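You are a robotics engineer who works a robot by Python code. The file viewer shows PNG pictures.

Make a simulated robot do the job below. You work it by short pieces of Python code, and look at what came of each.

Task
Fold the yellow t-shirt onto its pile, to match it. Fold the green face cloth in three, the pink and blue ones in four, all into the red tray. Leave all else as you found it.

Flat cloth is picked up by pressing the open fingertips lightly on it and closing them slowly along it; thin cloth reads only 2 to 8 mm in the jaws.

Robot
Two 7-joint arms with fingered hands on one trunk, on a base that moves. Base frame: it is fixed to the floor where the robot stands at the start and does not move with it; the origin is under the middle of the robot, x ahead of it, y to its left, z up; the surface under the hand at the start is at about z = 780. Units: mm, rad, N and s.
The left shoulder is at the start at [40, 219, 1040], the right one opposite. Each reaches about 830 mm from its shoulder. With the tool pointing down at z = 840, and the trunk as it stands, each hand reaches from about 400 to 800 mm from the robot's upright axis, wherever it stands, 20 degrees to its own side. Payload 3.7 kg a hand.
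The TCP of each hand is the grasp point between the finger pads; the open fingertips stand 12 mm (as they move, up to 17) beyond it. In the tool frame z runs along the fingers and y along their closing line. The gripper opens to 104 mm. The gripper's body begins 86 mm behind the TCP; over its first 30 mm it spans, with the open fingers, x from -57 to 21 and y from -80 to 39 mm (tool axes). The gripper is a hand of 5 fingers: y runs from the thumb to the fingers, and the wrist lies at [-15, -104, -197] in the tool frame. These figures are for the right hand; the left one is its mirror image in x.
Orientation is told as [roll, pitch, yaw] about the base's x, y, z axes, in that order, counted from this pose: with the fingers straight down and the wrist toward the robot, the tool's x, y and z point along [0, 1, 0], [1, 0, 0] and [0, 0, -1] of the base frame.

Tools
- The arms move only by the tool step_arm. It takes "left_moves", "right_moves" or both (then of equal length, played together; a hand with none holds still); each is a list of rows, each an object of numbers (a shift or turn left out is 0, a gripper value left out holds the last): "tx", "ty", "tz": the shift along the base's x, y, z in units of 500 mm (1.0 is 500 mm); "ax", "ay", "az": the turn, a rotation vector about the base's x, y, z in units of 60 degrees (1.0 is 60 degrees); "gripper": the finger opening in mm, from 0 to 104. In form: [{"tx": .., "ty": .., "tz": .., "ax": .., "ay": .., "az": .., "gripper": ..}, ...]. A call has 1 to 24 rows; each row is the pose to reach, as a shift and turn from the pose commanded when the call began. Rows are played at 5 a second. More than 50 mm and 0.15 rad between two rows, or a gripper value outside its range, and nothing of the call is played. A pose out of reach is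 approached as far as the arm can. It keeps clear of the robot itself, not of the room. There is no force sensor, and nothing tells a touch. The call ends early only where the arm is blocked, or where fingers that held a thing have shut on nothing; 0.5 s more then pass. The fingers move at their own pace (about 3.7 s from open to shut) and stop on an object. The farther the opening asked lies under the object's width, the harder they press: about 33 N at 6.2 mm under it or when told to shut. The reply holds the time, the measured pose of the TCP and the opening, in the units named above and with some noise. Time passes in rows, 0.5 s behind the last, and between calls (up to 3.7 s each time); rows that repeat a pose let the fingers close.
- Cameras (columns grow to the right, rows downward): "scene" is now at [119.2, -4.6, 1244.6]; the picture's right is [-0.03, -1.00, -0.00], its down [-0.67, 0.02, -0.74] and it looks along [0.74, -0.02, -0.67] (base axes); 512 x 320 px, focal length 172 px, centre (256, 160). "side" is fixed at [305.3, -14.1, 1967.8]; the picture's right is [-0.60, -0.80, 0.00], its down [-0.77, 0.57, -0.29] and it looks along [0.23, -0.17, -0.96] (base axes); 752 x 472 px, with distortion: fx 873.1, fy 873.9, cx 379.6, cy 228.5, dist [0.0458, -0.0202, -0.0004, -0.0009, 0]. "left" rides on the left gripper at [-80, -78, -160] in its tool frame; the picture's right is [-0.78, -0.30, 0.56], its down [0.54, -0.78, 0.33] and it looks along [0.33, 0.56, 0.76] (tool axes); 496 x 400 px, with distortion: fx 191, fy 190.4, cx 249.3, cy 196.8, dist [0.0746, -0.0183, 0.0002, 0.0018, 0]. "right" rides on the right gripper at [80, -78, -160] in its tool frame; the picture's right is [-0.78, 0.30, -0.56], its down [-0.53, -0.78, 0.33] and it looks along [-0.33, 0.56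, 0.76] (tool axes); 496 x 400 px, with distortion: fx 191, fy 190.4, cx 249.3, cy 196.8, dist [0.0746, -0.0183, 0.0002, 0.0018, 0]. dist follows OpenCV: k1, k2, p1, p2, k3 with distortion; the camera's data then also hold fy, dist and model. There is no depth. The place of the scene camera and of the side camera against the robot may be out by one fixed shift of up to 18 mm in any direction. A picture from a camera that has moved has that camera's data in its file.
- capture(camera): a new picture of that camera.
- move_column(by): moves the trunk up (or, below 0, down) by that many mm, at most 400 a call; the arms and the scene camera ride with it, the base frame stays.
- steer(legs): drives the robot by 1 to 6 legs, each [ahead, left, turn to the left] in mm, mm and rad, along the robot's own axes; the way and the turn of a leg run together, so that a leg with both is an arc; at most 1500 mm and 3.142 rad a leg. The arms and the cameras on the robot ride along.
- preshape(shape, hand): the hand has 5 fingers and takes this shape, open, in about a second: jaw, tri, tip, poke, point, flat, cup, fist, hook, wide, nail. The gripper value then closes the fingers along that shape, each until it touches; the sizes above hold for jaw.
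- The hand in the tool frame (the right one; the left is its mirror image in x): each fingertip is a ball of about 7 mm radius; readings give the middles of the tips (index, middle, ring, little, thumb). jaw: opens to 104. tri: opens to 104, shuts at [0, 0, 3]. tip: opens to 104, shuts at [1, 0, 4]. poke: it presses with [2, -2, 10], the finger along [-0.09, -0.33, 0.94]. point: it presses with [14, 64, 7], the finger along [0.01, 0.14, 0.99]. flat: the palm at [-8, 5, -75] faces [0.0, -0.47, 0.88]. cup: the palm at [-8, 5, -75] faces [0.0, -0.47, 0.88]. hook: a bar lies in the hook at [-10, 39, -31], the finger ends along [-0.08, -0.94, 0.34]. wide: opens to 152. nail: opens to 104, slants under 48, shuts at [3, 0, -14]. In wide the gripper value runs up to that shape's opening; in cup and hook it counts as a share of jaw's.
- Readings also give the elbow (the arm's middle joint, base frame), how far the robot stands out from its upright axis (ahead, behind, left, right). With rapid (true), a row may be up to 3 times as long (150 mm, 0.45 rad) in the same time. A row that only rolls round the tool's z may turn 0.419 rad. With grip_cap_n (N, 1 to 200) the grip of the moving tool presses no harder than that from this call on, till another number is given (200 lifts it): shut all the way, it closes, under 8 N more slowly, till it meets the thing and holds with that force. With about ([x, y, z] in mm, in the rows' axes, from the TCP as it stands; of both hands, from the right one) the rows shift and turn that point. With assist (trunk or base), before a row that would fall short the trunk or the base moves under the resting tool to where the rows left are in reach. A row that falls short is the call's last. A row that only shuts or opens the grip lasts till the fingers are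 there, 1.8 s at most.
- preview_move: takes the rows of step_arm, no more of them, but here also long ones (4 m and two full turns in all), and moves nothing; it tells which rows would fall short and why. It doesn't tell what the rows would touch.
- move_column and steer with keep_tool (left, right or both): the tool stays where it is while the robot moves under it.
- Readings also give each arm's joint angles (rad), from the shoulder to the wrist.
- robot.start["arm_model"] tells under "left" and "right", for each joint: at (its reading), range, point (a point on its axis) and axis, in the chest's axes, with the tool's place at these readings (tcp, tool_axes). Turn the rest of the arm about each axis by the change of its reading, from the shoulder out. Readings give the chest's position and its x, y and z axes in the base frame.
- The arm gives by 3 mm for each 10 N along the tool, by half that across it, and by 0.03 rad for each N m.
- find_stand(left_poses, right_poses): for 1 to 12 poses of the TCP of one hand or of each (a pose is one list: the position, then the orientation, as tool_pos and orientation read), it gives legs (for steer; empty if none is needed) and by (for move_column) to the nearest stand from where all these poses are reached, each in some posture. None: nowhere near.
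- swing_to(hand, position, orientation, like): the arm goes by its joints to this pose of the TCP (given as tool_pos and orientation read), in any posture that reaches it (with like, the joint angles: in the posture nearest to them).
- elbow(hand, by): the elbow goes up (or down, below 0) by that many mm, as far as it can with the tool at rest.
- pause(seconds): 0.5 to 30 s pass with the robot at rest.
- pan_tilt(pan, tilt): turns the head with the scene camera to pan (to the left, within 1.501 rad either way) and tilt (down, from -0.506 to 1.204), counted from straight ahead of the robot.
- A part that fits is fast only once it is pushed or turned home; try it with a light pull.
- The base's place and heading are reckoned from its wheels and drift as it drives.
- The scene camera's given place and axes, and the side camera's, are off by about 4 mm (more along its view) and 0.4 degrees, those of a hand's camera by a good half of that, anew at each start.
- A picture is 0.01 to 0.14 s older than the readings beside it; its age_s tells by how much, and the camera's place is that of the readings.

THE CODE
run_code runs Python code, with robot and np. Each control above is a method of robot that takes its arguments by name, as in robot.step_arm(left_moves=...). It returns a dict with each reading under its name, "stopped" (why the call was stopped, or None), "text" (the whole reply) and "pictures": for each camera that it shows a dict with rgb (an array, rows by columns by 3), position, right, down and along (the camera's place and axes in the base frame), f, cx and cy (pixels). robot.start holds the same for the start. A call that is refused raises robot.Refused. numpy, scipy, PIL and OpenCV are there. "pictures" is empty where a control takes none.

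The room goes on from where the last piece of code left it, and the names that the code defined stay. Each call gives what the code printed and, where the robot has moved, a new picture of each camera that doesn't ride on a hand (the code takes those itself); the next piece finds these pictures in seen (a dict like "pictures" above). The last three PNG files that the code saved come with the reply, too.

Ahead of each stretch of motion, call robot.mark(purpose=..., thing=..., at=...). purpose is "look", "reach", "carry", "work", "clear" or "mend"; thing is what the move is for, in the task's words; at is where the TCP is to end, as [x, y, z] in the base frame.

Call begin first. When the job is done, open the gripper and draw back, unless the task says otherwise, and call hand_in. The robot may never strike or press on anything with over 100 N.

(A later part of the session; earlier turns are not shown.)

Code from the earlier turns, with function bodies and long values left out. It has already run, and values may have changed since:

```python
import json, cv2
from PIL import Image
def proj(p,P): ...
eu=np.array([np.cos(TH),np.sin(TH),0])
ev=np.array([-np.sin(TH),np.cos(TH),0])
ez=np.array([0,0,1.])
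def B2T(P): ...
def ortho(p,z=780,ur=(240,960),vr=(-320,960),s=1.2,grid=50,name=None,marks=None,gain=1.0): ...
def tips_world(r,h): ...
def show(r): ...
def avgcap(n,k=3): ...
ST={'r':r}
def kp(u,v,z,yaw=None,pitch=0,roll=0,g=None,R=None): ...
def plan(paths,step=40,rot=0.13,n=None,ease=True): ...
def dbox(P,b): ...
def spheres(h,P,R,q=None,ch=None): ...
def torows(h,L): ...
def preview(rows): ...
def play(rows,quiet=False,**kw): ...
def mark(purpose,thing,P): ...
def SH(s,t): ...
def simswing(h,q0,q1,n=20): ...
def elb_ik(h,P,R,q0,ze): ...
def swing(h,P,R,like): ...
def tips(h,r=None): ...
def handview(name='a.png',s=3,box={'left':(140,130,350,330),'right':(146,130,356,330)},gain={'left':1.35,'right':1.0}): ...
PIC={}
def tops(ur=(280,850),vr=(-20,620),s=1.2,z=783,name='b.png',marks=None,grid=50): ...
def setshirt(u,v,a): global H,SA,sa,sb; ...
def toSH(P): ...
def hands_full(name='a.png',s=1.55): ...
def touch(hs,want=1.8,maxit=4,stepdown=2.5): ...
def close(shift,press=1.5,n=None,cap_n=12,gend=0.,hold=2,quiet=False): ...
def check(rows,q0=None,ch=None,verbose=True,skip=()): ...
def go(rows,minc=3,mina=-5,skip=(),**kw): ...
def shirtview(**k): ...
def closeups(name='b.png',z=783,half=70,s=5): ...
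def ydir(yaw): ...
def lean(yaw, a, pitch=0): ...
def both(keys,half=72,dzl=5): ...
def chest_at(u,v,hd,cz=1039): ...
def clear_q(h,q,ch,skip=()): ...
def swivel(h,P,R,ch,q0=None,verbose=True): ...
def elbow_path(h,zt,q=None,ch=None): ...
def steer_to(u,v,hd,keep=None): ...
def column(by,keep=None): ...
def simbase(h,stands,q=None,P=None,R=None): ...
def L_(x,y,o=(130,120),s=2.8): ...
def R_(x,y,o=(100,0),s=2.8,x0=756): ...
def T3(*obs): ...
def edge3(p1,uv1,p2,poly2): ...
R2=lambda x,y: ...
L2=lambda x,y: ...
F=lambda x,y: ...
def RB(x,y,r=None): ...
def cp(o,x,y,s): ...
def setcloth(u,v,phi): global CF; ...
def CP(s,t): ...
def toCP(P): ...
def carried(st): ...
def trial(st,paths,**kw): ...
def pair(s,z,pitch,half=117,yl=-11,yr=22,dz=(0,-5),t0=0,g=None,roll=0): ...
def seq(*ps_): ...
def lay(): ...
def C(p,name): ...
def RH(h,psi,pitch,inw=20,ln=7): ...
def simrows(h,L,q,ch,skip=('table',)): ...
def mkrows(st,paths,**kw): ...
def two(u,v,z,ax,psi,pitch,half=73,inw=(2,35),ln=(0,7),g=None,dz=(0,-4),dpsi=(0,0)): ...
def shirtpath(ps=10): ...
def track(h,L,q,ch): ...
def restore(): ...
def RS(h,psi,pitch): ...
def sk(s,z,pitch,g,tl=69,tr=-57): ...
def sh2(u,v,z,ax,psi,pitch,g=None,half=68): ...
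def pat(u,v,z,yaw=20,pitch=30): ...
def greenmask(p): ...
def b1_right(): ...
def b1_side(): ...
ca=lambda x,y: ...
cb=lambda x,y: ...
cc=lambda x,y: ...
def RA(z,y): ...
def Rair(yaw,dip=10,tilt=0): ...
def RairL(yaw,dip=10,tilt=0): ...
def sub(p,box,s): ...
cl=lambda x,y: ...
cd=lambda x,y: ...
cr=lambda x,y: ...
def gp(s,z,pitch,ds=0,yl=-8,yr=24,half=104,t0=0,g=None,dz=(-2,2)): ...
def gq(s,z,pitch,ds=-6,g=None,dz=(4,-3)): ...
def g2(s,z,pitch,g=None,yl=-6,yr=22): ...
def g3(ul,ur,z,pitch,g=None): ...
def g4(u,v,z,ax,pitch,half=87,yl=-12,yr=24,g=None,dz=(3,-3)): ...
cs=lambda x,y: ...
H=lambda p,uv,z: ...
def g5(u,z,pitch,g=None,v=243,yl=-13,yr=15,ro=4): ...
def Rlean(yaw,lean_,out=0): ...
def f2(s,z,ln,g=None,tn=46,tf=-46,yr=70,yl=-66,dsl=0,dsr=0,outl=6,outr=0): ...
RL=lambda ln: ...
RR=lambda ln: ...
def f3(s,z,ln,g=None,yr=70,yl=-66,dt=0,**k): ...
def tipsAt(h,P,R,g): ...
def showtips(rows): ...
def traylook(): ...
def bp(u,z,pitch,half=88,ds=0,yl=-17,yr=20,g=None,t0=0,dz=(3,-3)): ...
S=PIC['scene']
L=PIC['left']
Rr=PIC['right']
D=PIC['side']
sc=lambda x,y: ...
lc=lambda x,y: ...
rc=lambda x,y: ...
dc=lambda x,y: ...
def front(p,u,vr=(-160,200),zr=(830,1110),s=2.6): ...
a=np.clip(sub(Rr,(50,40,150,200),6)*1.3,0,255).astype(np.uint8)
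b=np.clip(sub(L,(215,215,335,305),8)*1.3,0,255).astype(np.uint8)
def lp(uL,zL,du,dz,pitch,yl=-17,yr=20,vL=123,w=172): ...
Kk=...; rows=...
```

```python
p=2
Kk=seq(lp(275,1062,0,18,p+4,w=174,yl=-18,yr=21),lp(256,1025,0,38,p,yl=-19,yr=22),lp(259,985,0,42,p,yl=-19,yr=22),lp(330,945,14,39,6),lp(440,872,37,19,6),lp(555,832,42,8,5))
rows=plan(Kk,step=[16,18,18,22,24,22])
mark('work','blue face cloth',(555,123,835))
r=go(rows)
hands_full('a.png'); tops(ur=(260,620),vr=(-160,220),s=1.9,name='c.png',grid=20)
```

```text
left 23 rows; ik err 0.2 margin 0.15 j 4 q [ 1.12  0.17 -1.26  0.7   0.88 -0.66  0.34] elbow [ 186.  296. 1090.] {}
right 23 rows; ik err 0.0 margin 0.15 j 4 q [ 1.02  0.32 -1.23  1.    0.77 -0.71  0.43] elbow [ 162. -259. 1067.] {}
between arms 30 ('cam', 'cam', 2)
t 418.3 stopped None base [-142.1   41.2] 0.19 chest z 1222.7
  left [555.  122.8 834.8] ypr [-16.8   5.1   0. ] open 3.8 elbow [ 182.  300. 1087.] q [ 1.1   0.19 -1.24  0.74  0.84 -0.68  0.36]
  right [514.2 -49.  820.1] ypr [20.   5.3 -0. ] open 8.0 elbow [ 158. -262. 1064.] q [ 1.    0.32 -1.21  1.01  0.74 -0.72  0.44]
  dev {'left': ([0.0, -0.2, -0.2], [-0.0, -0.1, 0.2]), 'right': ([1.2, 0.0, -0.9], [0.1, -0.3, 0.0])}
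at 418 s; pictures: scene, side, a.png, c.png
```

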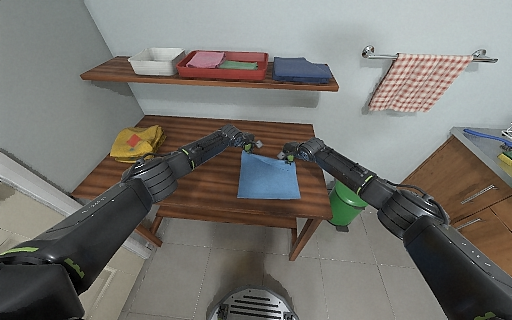

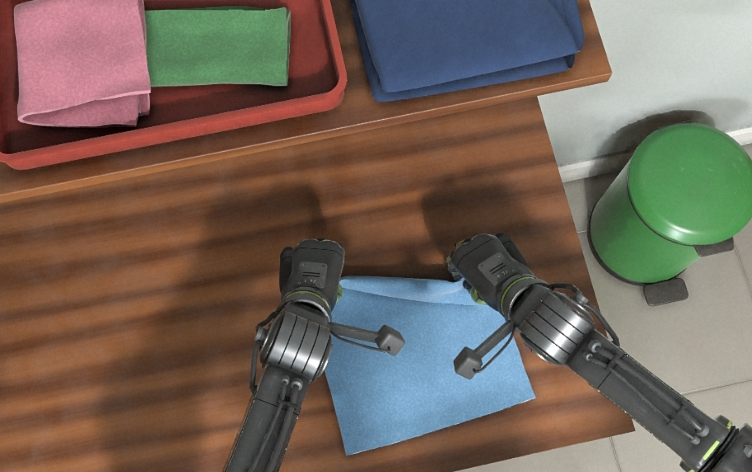

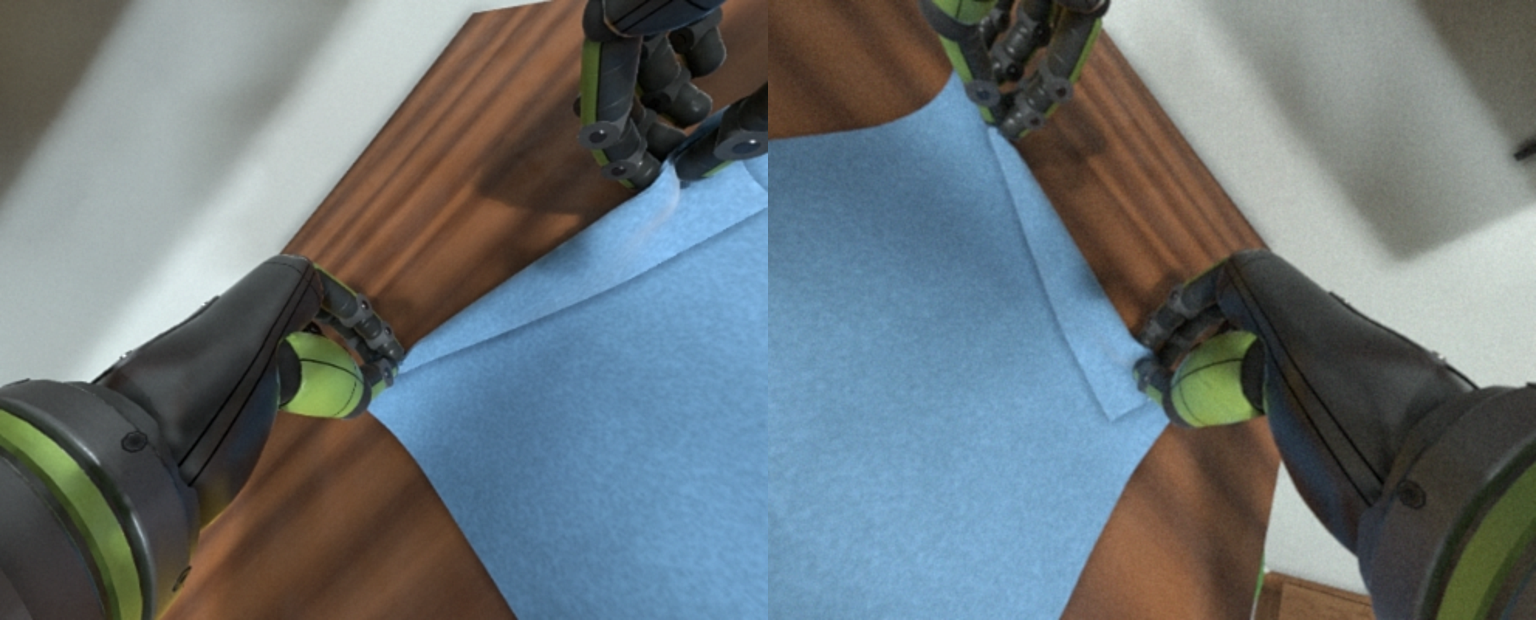

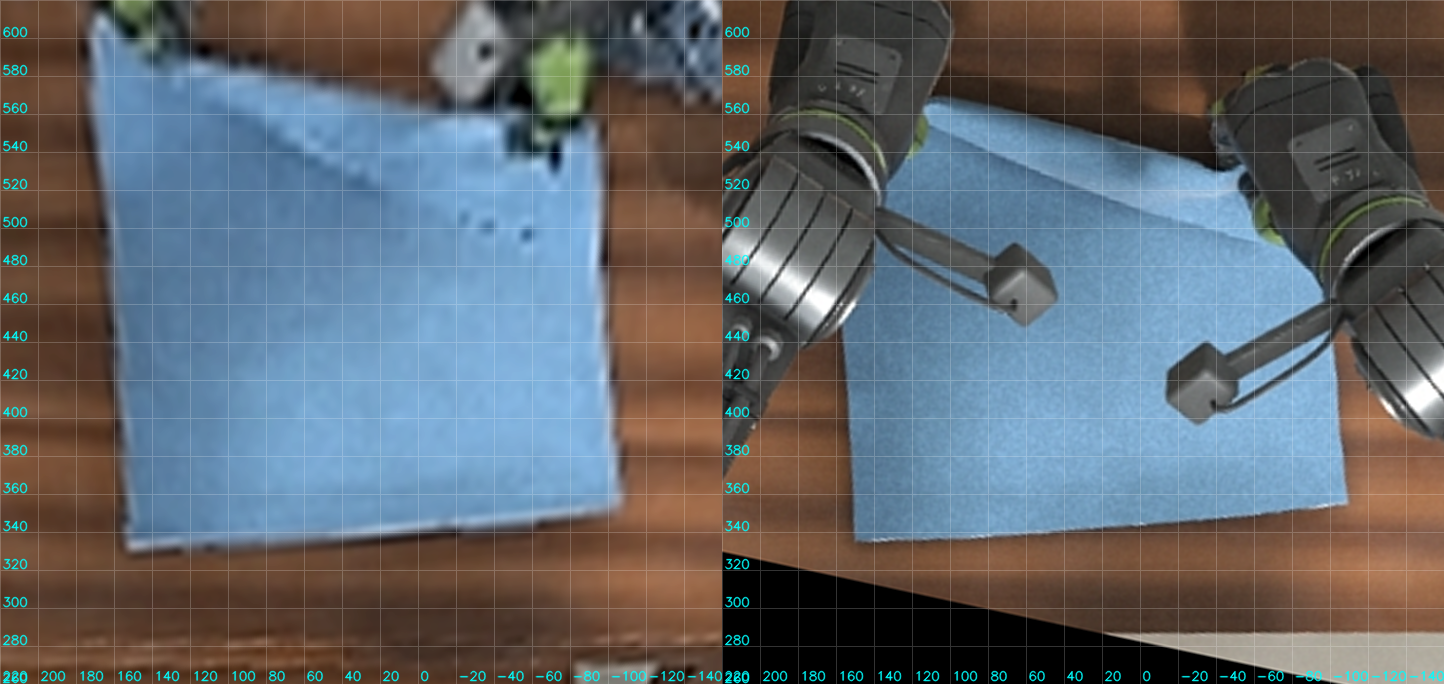

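```python
show(ST['r'])
rows=plan({'right':[kp(527,-48,803,18,4),kp(533,-48,802,16,4,g=16),kp(535,-48,806,13,4,g=28),kp(518,-46,832,8,4,g=28)],
           'left':[kp(562,123,826,-19,5),kp(563,123,824,-21,5),kp(563,123,824,-22,5),kp(563,123,824,-24,5)]},step=[12,10,10,16])
mark('mend','blue face cloth',(518,-46,832))
r=go(rows)
for n in ('left','right','side','scene'): PIC[n]=avgcap(n,4)
tp=B2T(tips_world(ST['r'],'right'))
ortho(PIC['right'],z=788,ur=(430,610),vr=(-130,170),s=4.4,gain=1.0,grid=20,name='b.png',marks=tp); hands_full('a.png')
```

```text
t 418.3 stopped None base [-142.1   41.2] 0.19 chest z 1222.7
  left [555.  122.8 834.8] ypr [-16.8   5.1   0. ] open 3.8 elbow [ 182.  300. 1087.] q [ 1.1   0.19 -1.24  0.74  0.84 -0.68  0.36]
  right [514.2 -49.  820.1] ypr [20.   5.3 -0. ] open 8.0 elbow [ 158. -262. 1064.] q [ 1.    0.32 -1.21  1.01  0.74 -0.72  0.44]
right 9 rows; ik err 0.2 margin 0.6 j 2 q [ 1.02  0.27 -1.2   1.02  0.56 -0.87  0.73] elbow [ 167. -246. 1066.] {}
left 9 rows; ik err 0.1 margin 0.47 j 4 q [ 1.12  0.1  -1.17  0.5   1.1  -0.6  -0.07] elbow [ 190.  274. 1090.] {}
between arms 13 ('cam', 'cam', 8)
t 421.1 stopped None base [-142.1   41.2] 0.19 chest z 1223.0
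  left [562.2 122.5 824.3] ypr [-24.    5.1  -0. ] open 3.8 elbow [ 185.  278. 1089.] q [ 1.11  0.12 -1.17  0.54  1.08 -0.61 -0.05]
  right [519.  -45.  831.9] ypr [8.3 4.1 0.1] open 28.5 elbow [ 165. -248. 1070.] q [ 1.03  0.28 -1.23  1.02  0.57 -0.86  0.74]
  dev {'right': ([1.0, 1.0, -0.1], [0.1, -0.1, 0.3]), 'left': ([-0.8, -0.5, 0.3], [-0.0, -0.1, 0.0])}
at 421 s; pictures: scene, side, b.png, a.png
```

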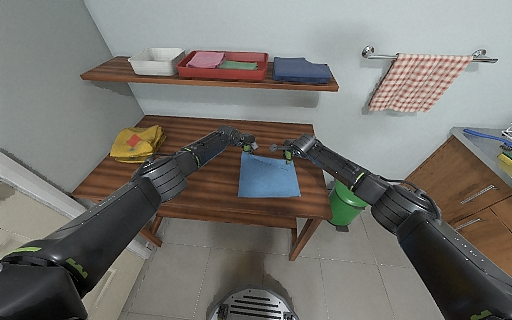

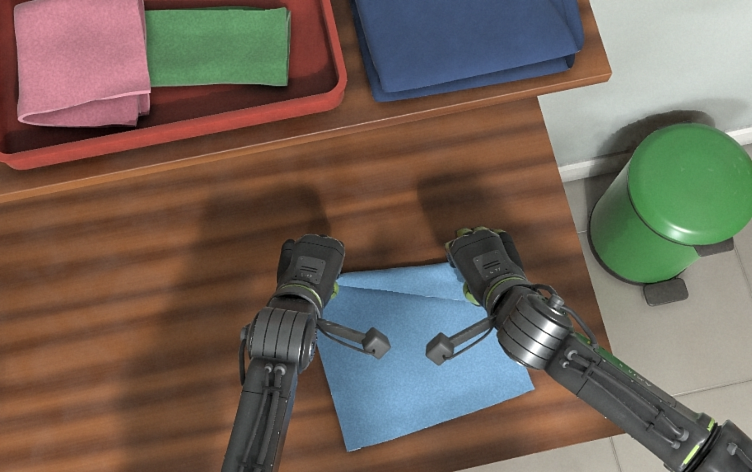

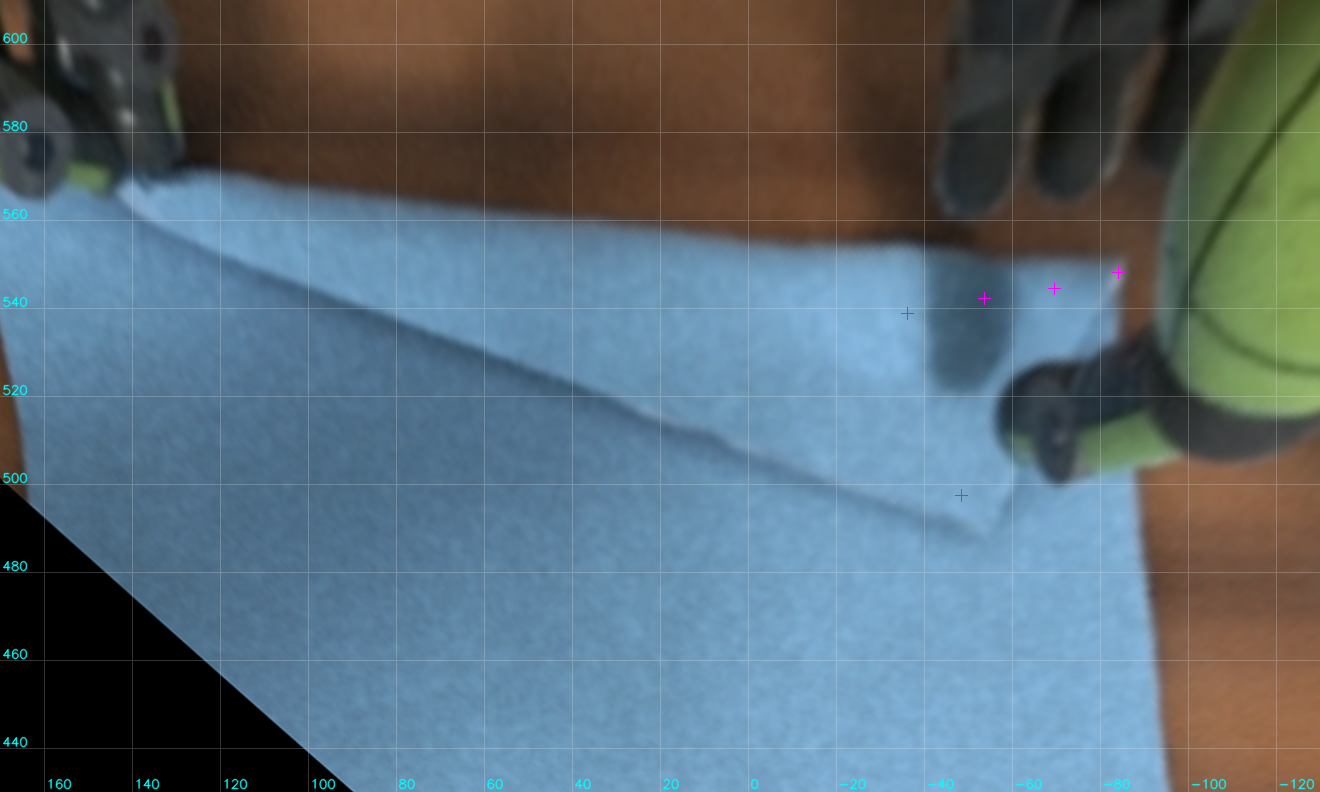

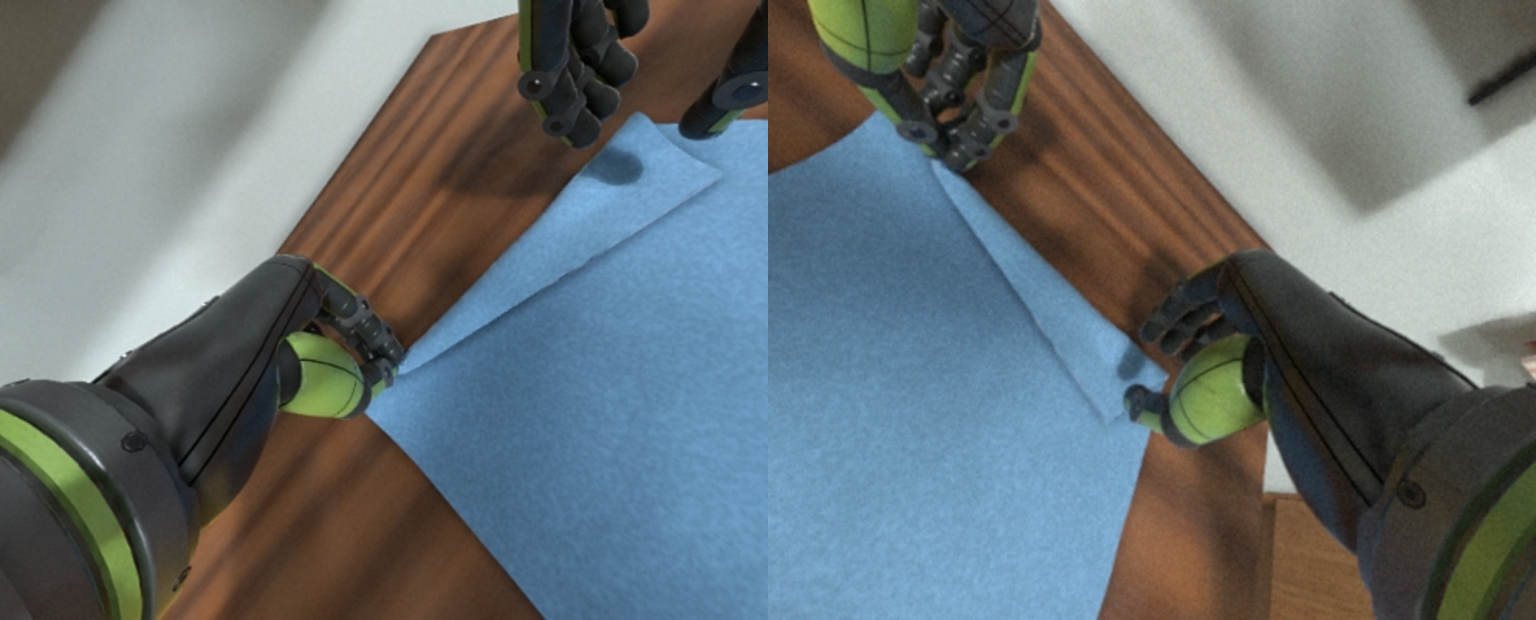

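```python
rows=plan({'left':[kp(540,123,848,-24,8),kp(510,123,864,-24,12)],'right':[kp(500,-38,830,10,10,g=28),kp(493,-30,820,10,16,g=28)]},step=14)
mark('mend','blue face cloth',(505,-30,800))
r=go(rows)
for n in ('left','right','side','scene'): PIC[n]=avgcap(n,4)
tp=B2T(tips_world(ST['r'],'right')); print(tp.round())
ortho(PIC['right'],z=788,ur=(430,610),vr=(-130,170),s=4.4,gain=1.0,grid=20,name='b.png',marks=tp); hands_full('a.png')
```

```text
left 5 rows; ik err 0.1 margin 0.59 j 2 q [ 1.    0.42 -1.2   1.22  0.69 -0.69  0.48] elbow [ 155.  374. 1069.] {}
right 5 rows; ik err 0.0 margin 0.72 j 2 q [ 0.87  0.36 -1.22  1.26  0.17 -0.78  1.03] elbow [ 135. -272. 1033.] {}
between arms 14 ('cam', 'cam', 0)
t 423.1 stopped None base [-142.1   41.2] 0.19 chest z 1222.6
  left [509.1 122.8 864.9] ypr [-24.   12.2  -0.2] open 3.8 elbow [ 152.  375. 1072.] q [ 1.01  0.44 -1.21  1.23  0.69 -0.69  0.5 ]
  right [493.1 -28.8 820.2] ypr [10.  16.1 -0.2] open 28.5 elbow [ 132. -272. 1032.] q [ 0.87  0.35 -1.21  1.26  0.16 -0.78  1.02]
  dev {'left': ([-0.9, -0.2, 0.9], [-0.3, -0.1, -0.0]), 'right': ([0.1, 1.2, 0.2], [-0.1, -0.1, -0.1])}
[[513. -20. 822.]
 [516. -37. 823.]
 [518. -53. 826.]
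 [520. -68. 838.]
 [473. -33. 811.]]
at 423 s; pictures: scene, side, b.png, a.png
```

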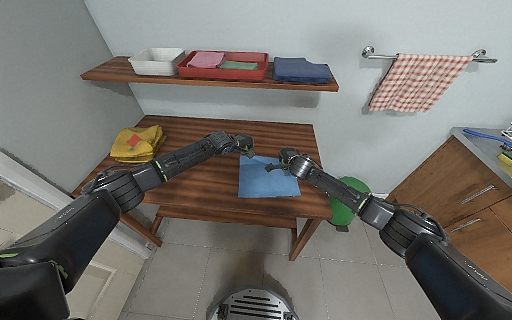

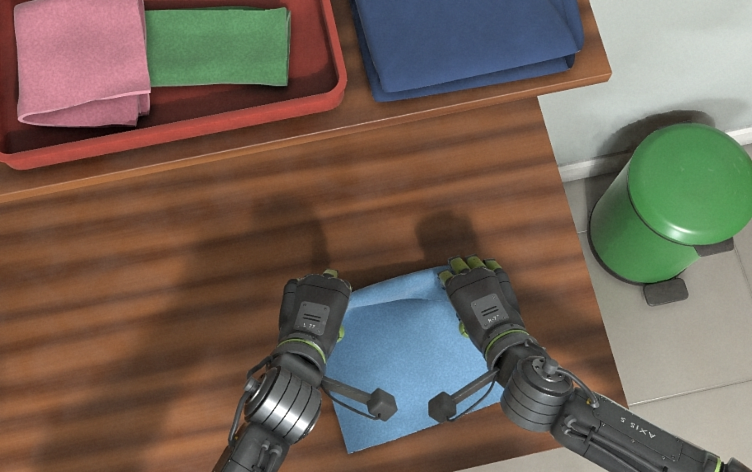

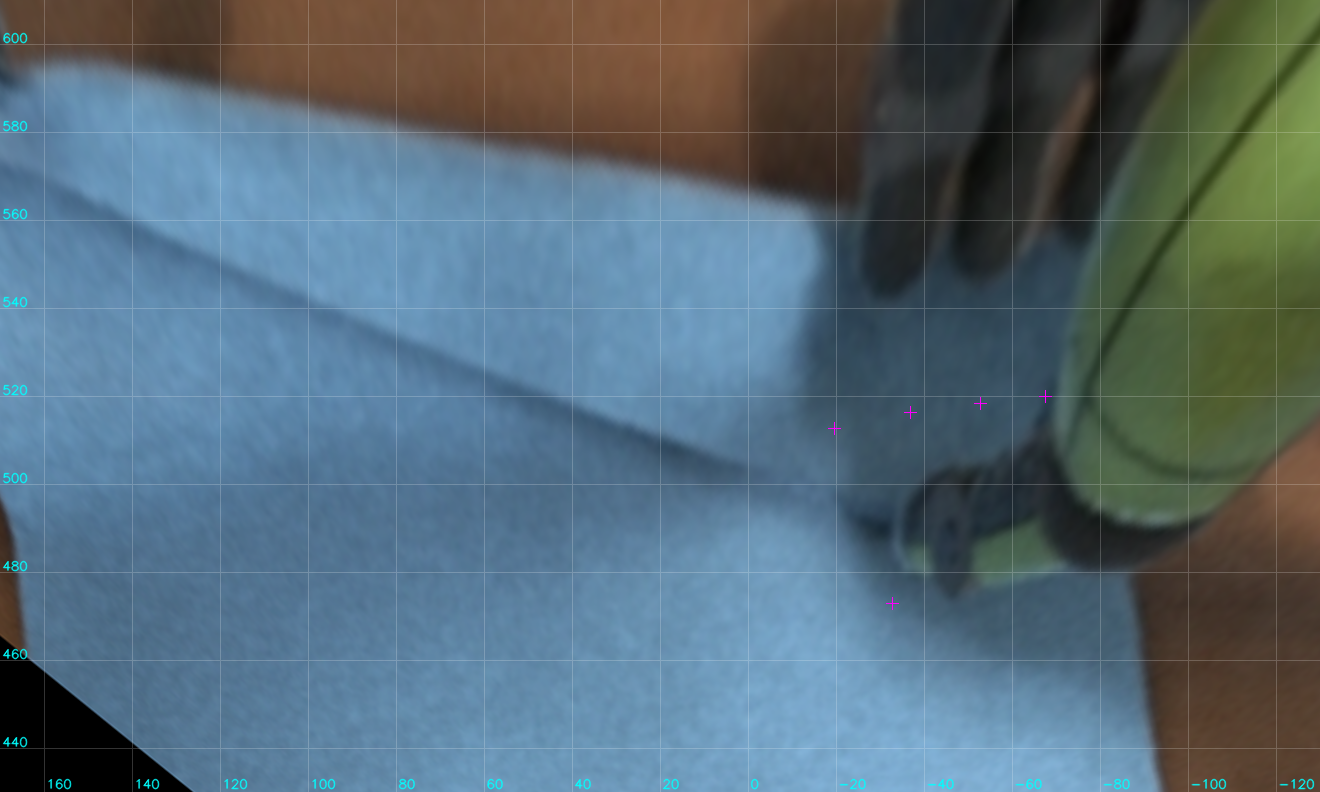

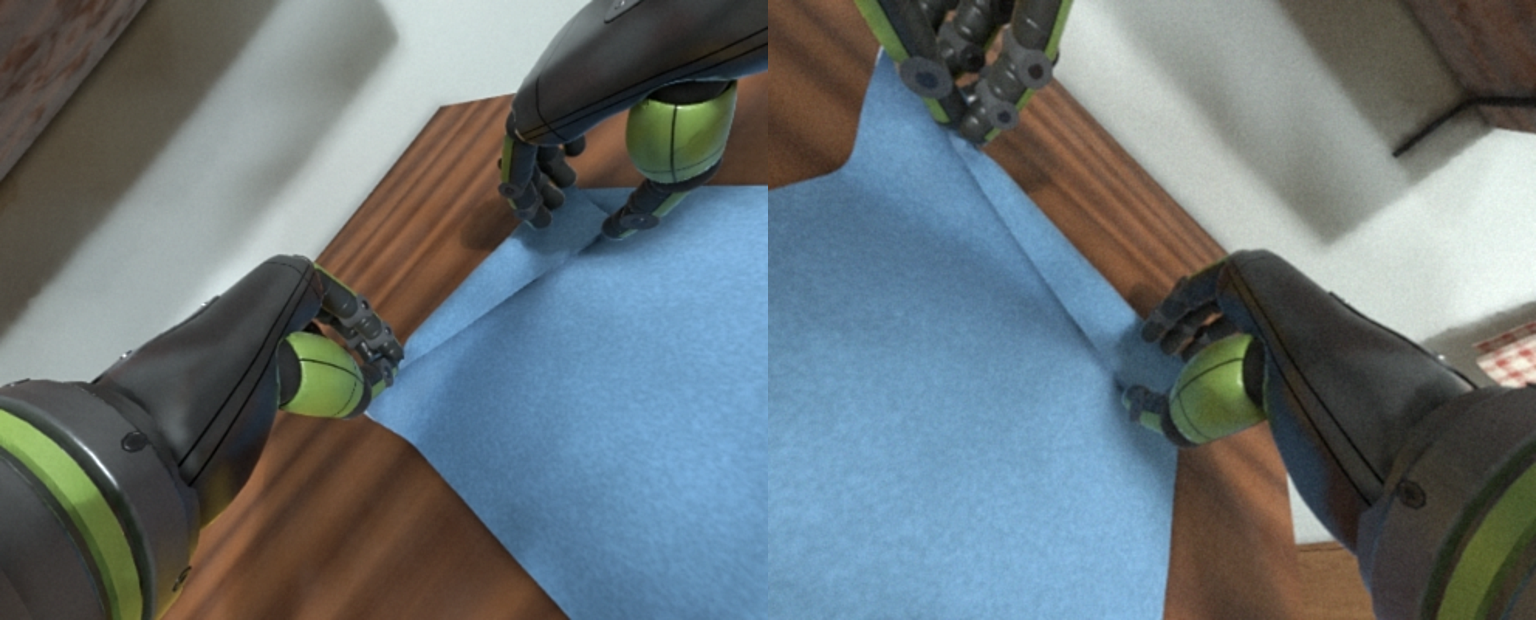

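```python
def enh(im): 
    g=im.astype(float).mean(2); lo=cv2.GaussianBlur(g,(0,0),25); return np.clip(128+(g/lo-1)*420,0,255).astype(np.uint8)[...,None].repeat(3,2)
for n in ('left','right','side'): PIC[n]=avgcap(n,8)
ims=[]
for n in ('left','right','side'):
    o=ortho(PIC[n],z=788+(7 if n=='left' else 0),ur=(460,570),vr=(-90,130),s=4.4,grid=0); e=enh(o)
    for u in range(460,571,20): y=int((570-u)*4.4); e[y:y+1,::6]=(255,255,0); cv2.putText(e,str(u),(2,y-2),0,.4,(0,255,255),1)
    for v in range(-80,131,20): x=int((130-v)*4.4); e[::6,x:x+1]=(255,255,0); cv2.putText(e,str(v),(x+2,e.shape[0]-4),0,.4,(0,255,255),1)
    ims.append(e); print(n,B2T(PIC[n]['position']).round())
Image.fromarray(np.vstack(ims)).save('b.png')
Image.fromarray(np.clip(sub(PIC['left'],(300,100,430,210),9)*1.2,0,255).astype(np.uint8)).save('a.png')
```

```text
left [ 379.   94. 1004.]
right [364.  32. 949.]
side [ 283.  115. 1956.]
at 423 s; pictures: b.png, a.png
```

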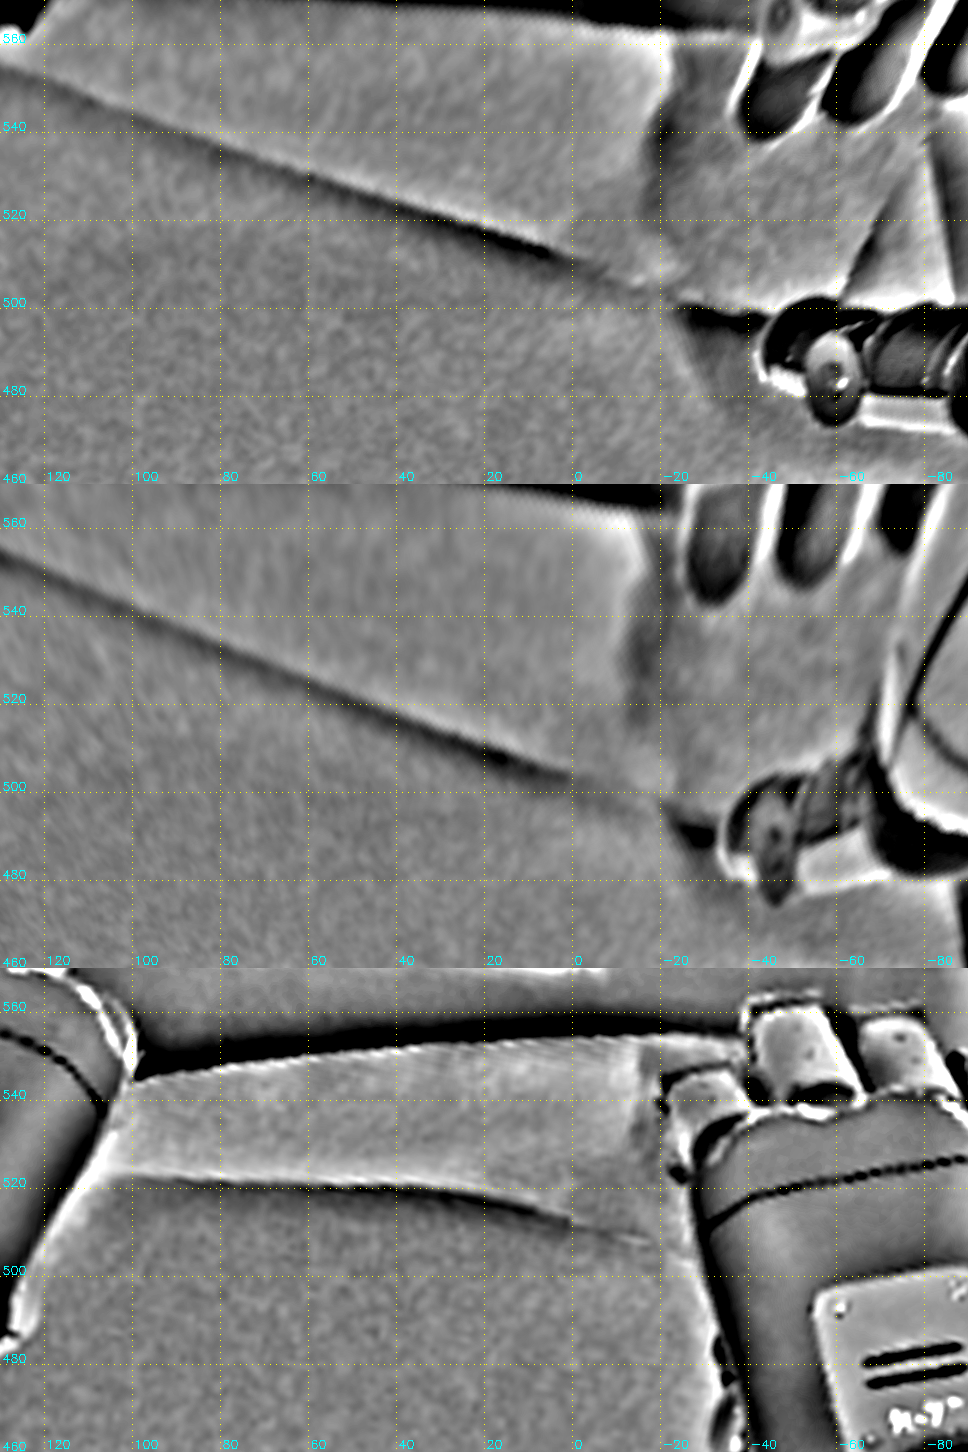

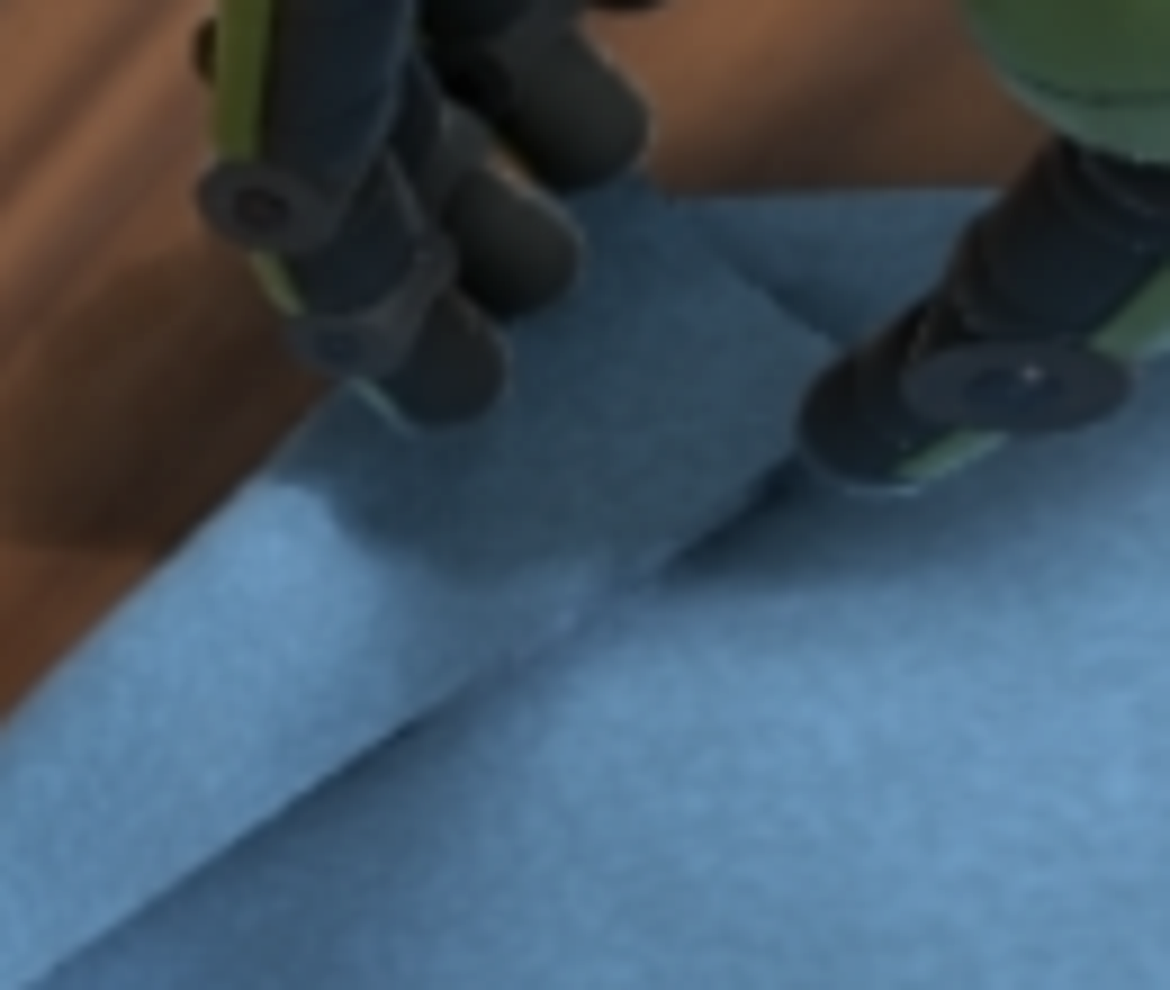

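```python
rows=plan({'right':[kp(502,-31,806,6,6),kp(503,-31,795,6,3.5)]},step=[10,5])
r=go(rows)
tp=B2T(tips_world(ST['r'],'right')); print(tp.round(1))
for n in ('left','right'): PIC[n]=avgcap(n,6)
a=np.clip(sub(PIC['left'],(310,110,430,210),8)*1.35,0,255).astype(np.uint8); b=np.clip(sub(PIC['right'],(195,190,295,290),8)*1.3,0,255).astype(np.uint8)
Image.fromarray(np.hstack([a,b])).save('a.png')
```

```text
right 4 rows; ik err 0.2 margin 0.63 j 2 q [ 0.97  0.22 -1.23  0.98  0.47 -0.84  0.84] elbow [ 160. -230. 1051.] {}
between arms 18 ('cam', 'cam', 1)
t 425.2 stopped None base [-142.1   41.2] 0.19 chest z 1222.6
  left [509.7 123.2 864.2] ypr [-24.   12.2  -0.2] open 3.8 elbow [ 152.  375. 1071.] q [ 1.01  0.43 -1.21  1.23  0.7  -0.68  0.49]
  right [503.7 -30.5 795.2] ypr [ 6.   3.6 -0.1] open 28.5 elbow [ 159. -232. 1052.] q [ 0.97  0.22 -1.25  0.98  0.47 -0.84  0.85]
  dev {'right': ([0.7, 0.5, 0.2], [-0.1, -0.1, 0.0])}
[[523.8 -22.6 792.4]
 [526.4 -40.2 793.6]
 [528.1 -56.2 796.8]
 [531.3 -70.7 808.7]
 [481.8 -33.3 790.8]]
at 425 s; pictures: scene, side, a.png
```

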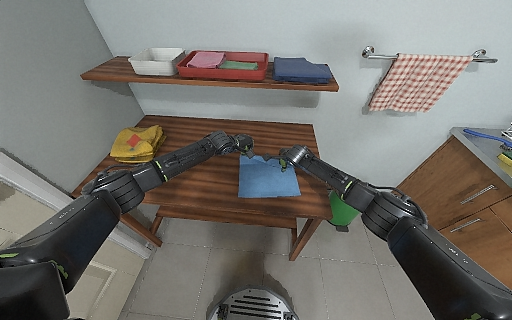

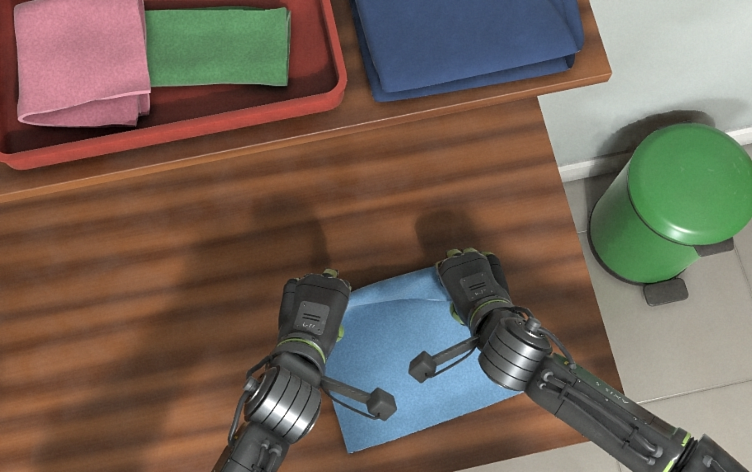

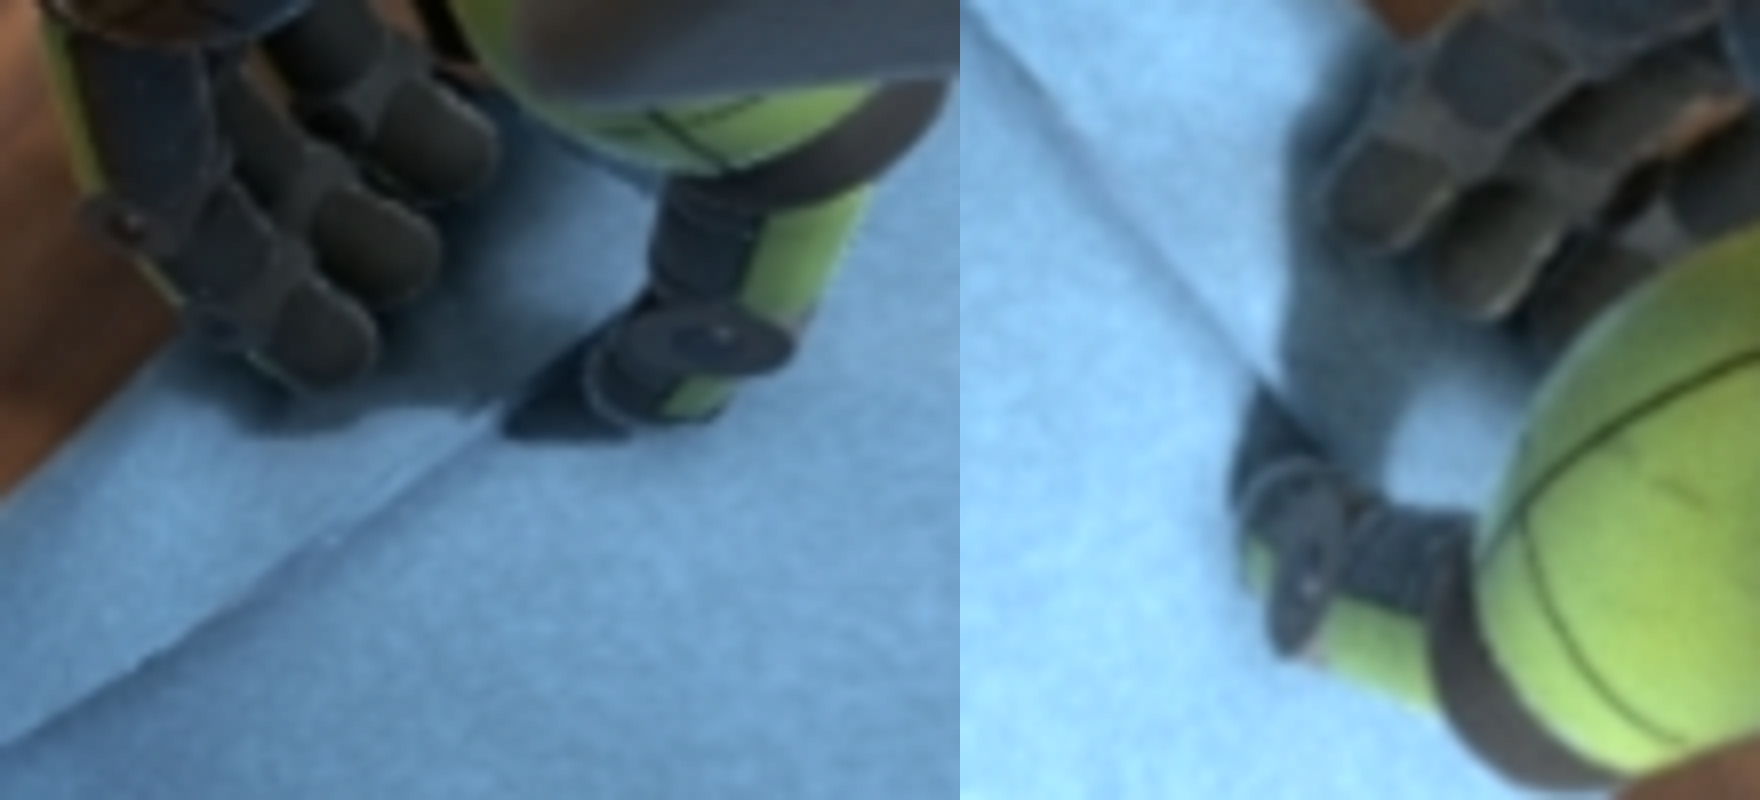

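```python
r=close({'right':7},press=None,gend=14.,hold=1)
tp=B2T(tips_world(ST['r'],'right')); print(tp.round(1))
def look2():
    for n in ('left','right'): PIC[n]=avgcap(n,6)
    a=np.clip(sub(PIC['left'],(310,110,430,210),8)*1.35,0,255).astype(np.uint8); b=np.clip(sub(PIC['right'],(195,190,295,290),8)*1.3,0,255).astype(np.uint8)
    Image.fromarray(np.hstack([a,b])).save('a.png')
look2()
```

```text
t 427.9 stopped None base [-142.1   41.2] 0.19 chest z 1222.6
  left [509.6 123.  864.4] ypr [-24.   12.2  -0.2] open 3.8 elbow [ 152.  375. 1071.] q [ 1.01  0.43 -1.21  1.23  0.7  -0.68  0.5 ]
  right [510.5 -29.2 794.9] ypr [ 6.   3.6 -0.1] open 10.6 elbow [ 161. -224. 1055.] q [ 0.98  0.2  -1.24  0.93  0.48 -0.82  0.83]
  dev {'right': ([0.5, 1.1, -0.1], [-0.1, -0.1, 0.0])}
right opening 10.6 [[5.8, 12.1, 2.7], [-10.6, 11.3, 2.7], [-28.1, 8.9, -0.4], [-42.9, 9.9, -12.2], [0.9, -7.4, 1.8]]
[[522.  -22.2 793. ]
 [523.  -38.5 792.9]
 [522.2 -56.2 795.9]
 [524.  -70.9 807.8]
 [503.1 -29.1 792.6]]
at 428 s; pictures: scene, side, a.png
```

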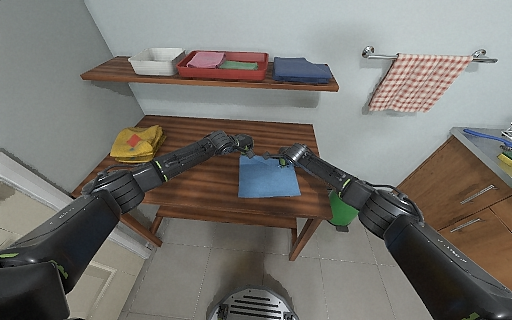

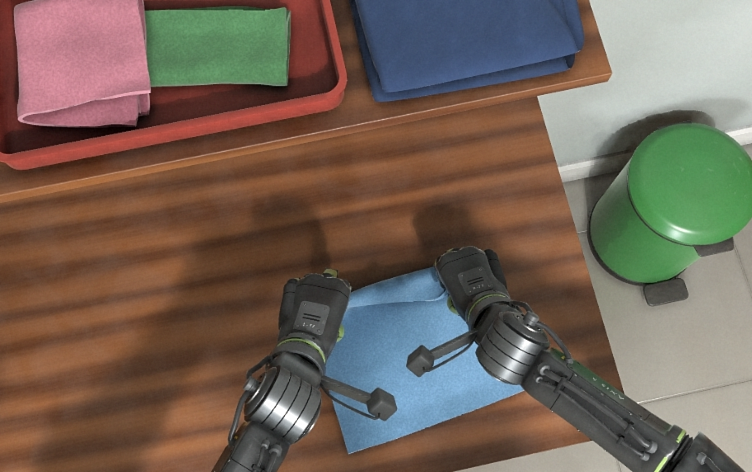

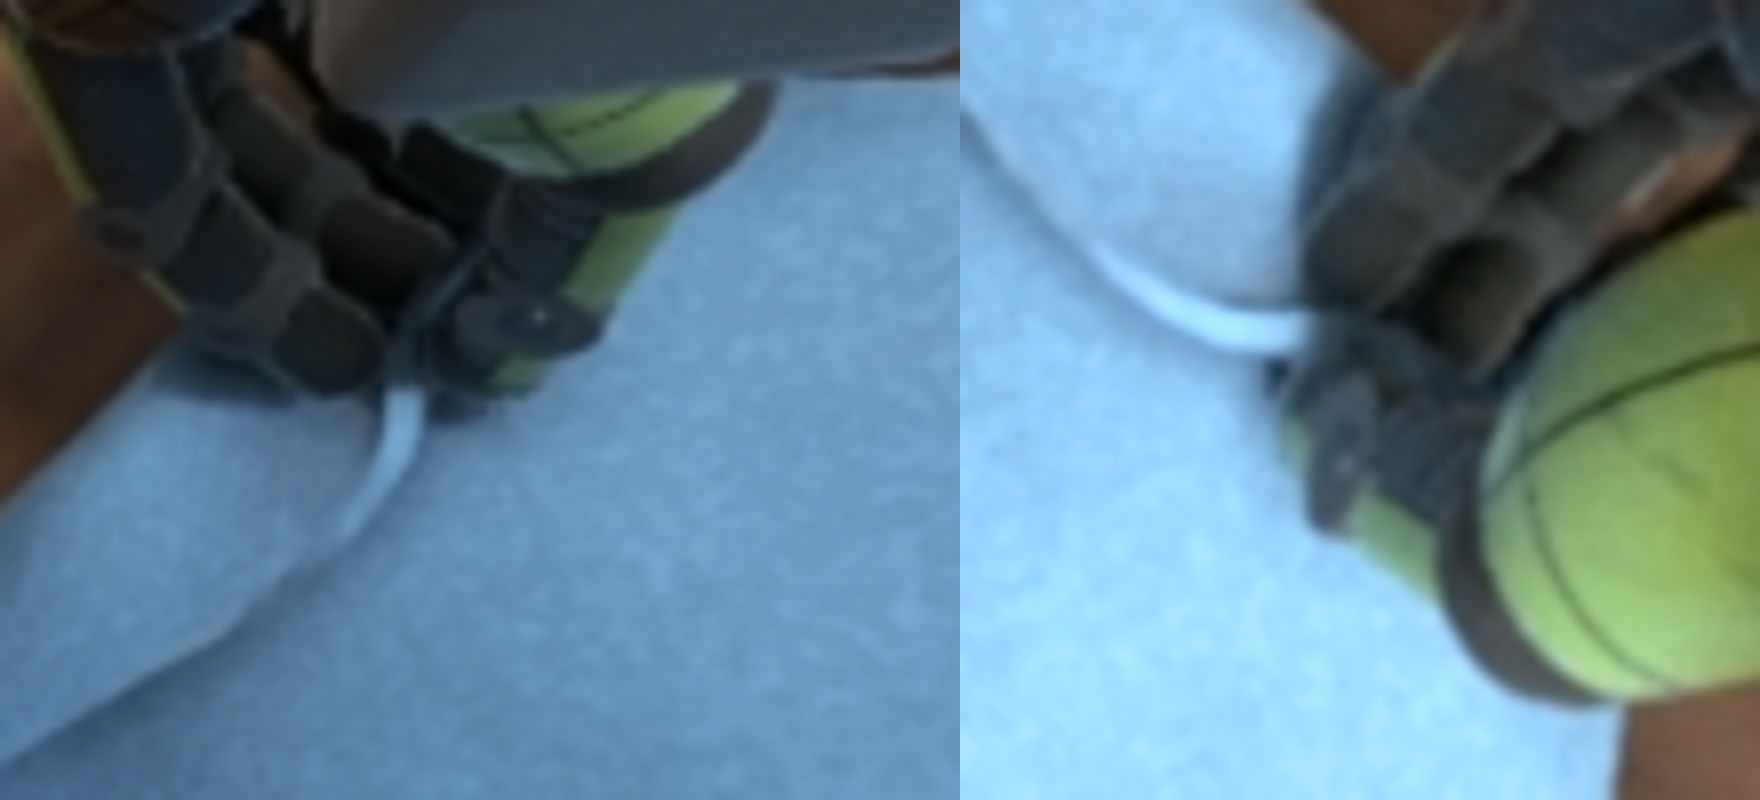

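```python
r=close({'right':1},press=None)
rows=plan({'right':[kp(510,-34,815,9,6),kp(508,-48,858,18,12)],'left':[kp(509,123,865,-23,12),kp(504,123,866,-20,12)]},step=[11,18])
mark('work','blue face cloth',(508,-48,858))
r=go(rows)
hands_full('a.png'); tops(ur=(260,620),vr=(-160,220),s=1.9,name='c.png',grid=20)
Image.fromarray(sub(PIC['scene'],(215,120,325,210),11)).save('b.png')
```

```text
t 429.5 stopped None base [-142.1   41.2] 0.19 chest z 1222.6
  left [509.6 123.3 864.2] ypr [-24.   12.2  -0.2] open 3.8 elbow [ 152.  375. 1071.] q [ 1.01  0.43 -1.21  1.23  0.7  -0.68  0.49]
  right [510.9 -29.8 794.8] ypr [ 6.   3.6 -0.1] open 4.6 elbow [ 161. -224. 1055.] q [ 0.98  0.2  -1.24  0.93  0.48 -0.82  0.83]
  dev {'right': ([-0.1, 0.4, -0.2], [-0.1, -0.1, 0.0])}
right opening 4.6 [[6.1, 9.3, 3.9], [-11.1, 7.5, 2.8], [-27.3, 4.4, 1.3], [-43.0, 7.5, -11.5], [0.2, -5.0, 1.1]]
right 5 rows; ik err 0.0 margin 0.63 j 2 q [ 1.    0.43 -1.24  1.24  0.56 -0.72  0.68] elbow [ 152. -291. 1069.] {}
left 5 rows; ik err 0.2 margin 0.83 j 2 q [ 0.98  0.43 -1.19  1.27  0.57 -0.76  0.62] elbow [ 152.  375. 1064.] {}
between arms 19 ('cam', 'cam', 2)
t 431.2 stopped None base [-142.1   41.2] 0.19 chest z 1222.2
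  left [504.3 123.1 865.7] ypr [-19.9  12.   -0.3] open 3.8 elbow [ 148.  376. 1065.] q [ 0.98  0.43 -1.18  1.28  0.58 -0.76  0.62]
  right [508.5 -47.4 858.4] ypr [18.  11.9  0.1] open 4.2 elbow [ 149. -292. 1070.] q [ 1.01  0.42 -1.24  1.24  0.56 -0.73  0.69]
  dev {'right': ([0.5, 0.6, 0.4], [0.1, 0.1, 0.0]), 'left': ([0.3, 0.1, -0.3], [-0.3, 0.1, 0.0])}
at 431 s; pictures: scene, side, a.png, c.png, b.png
```

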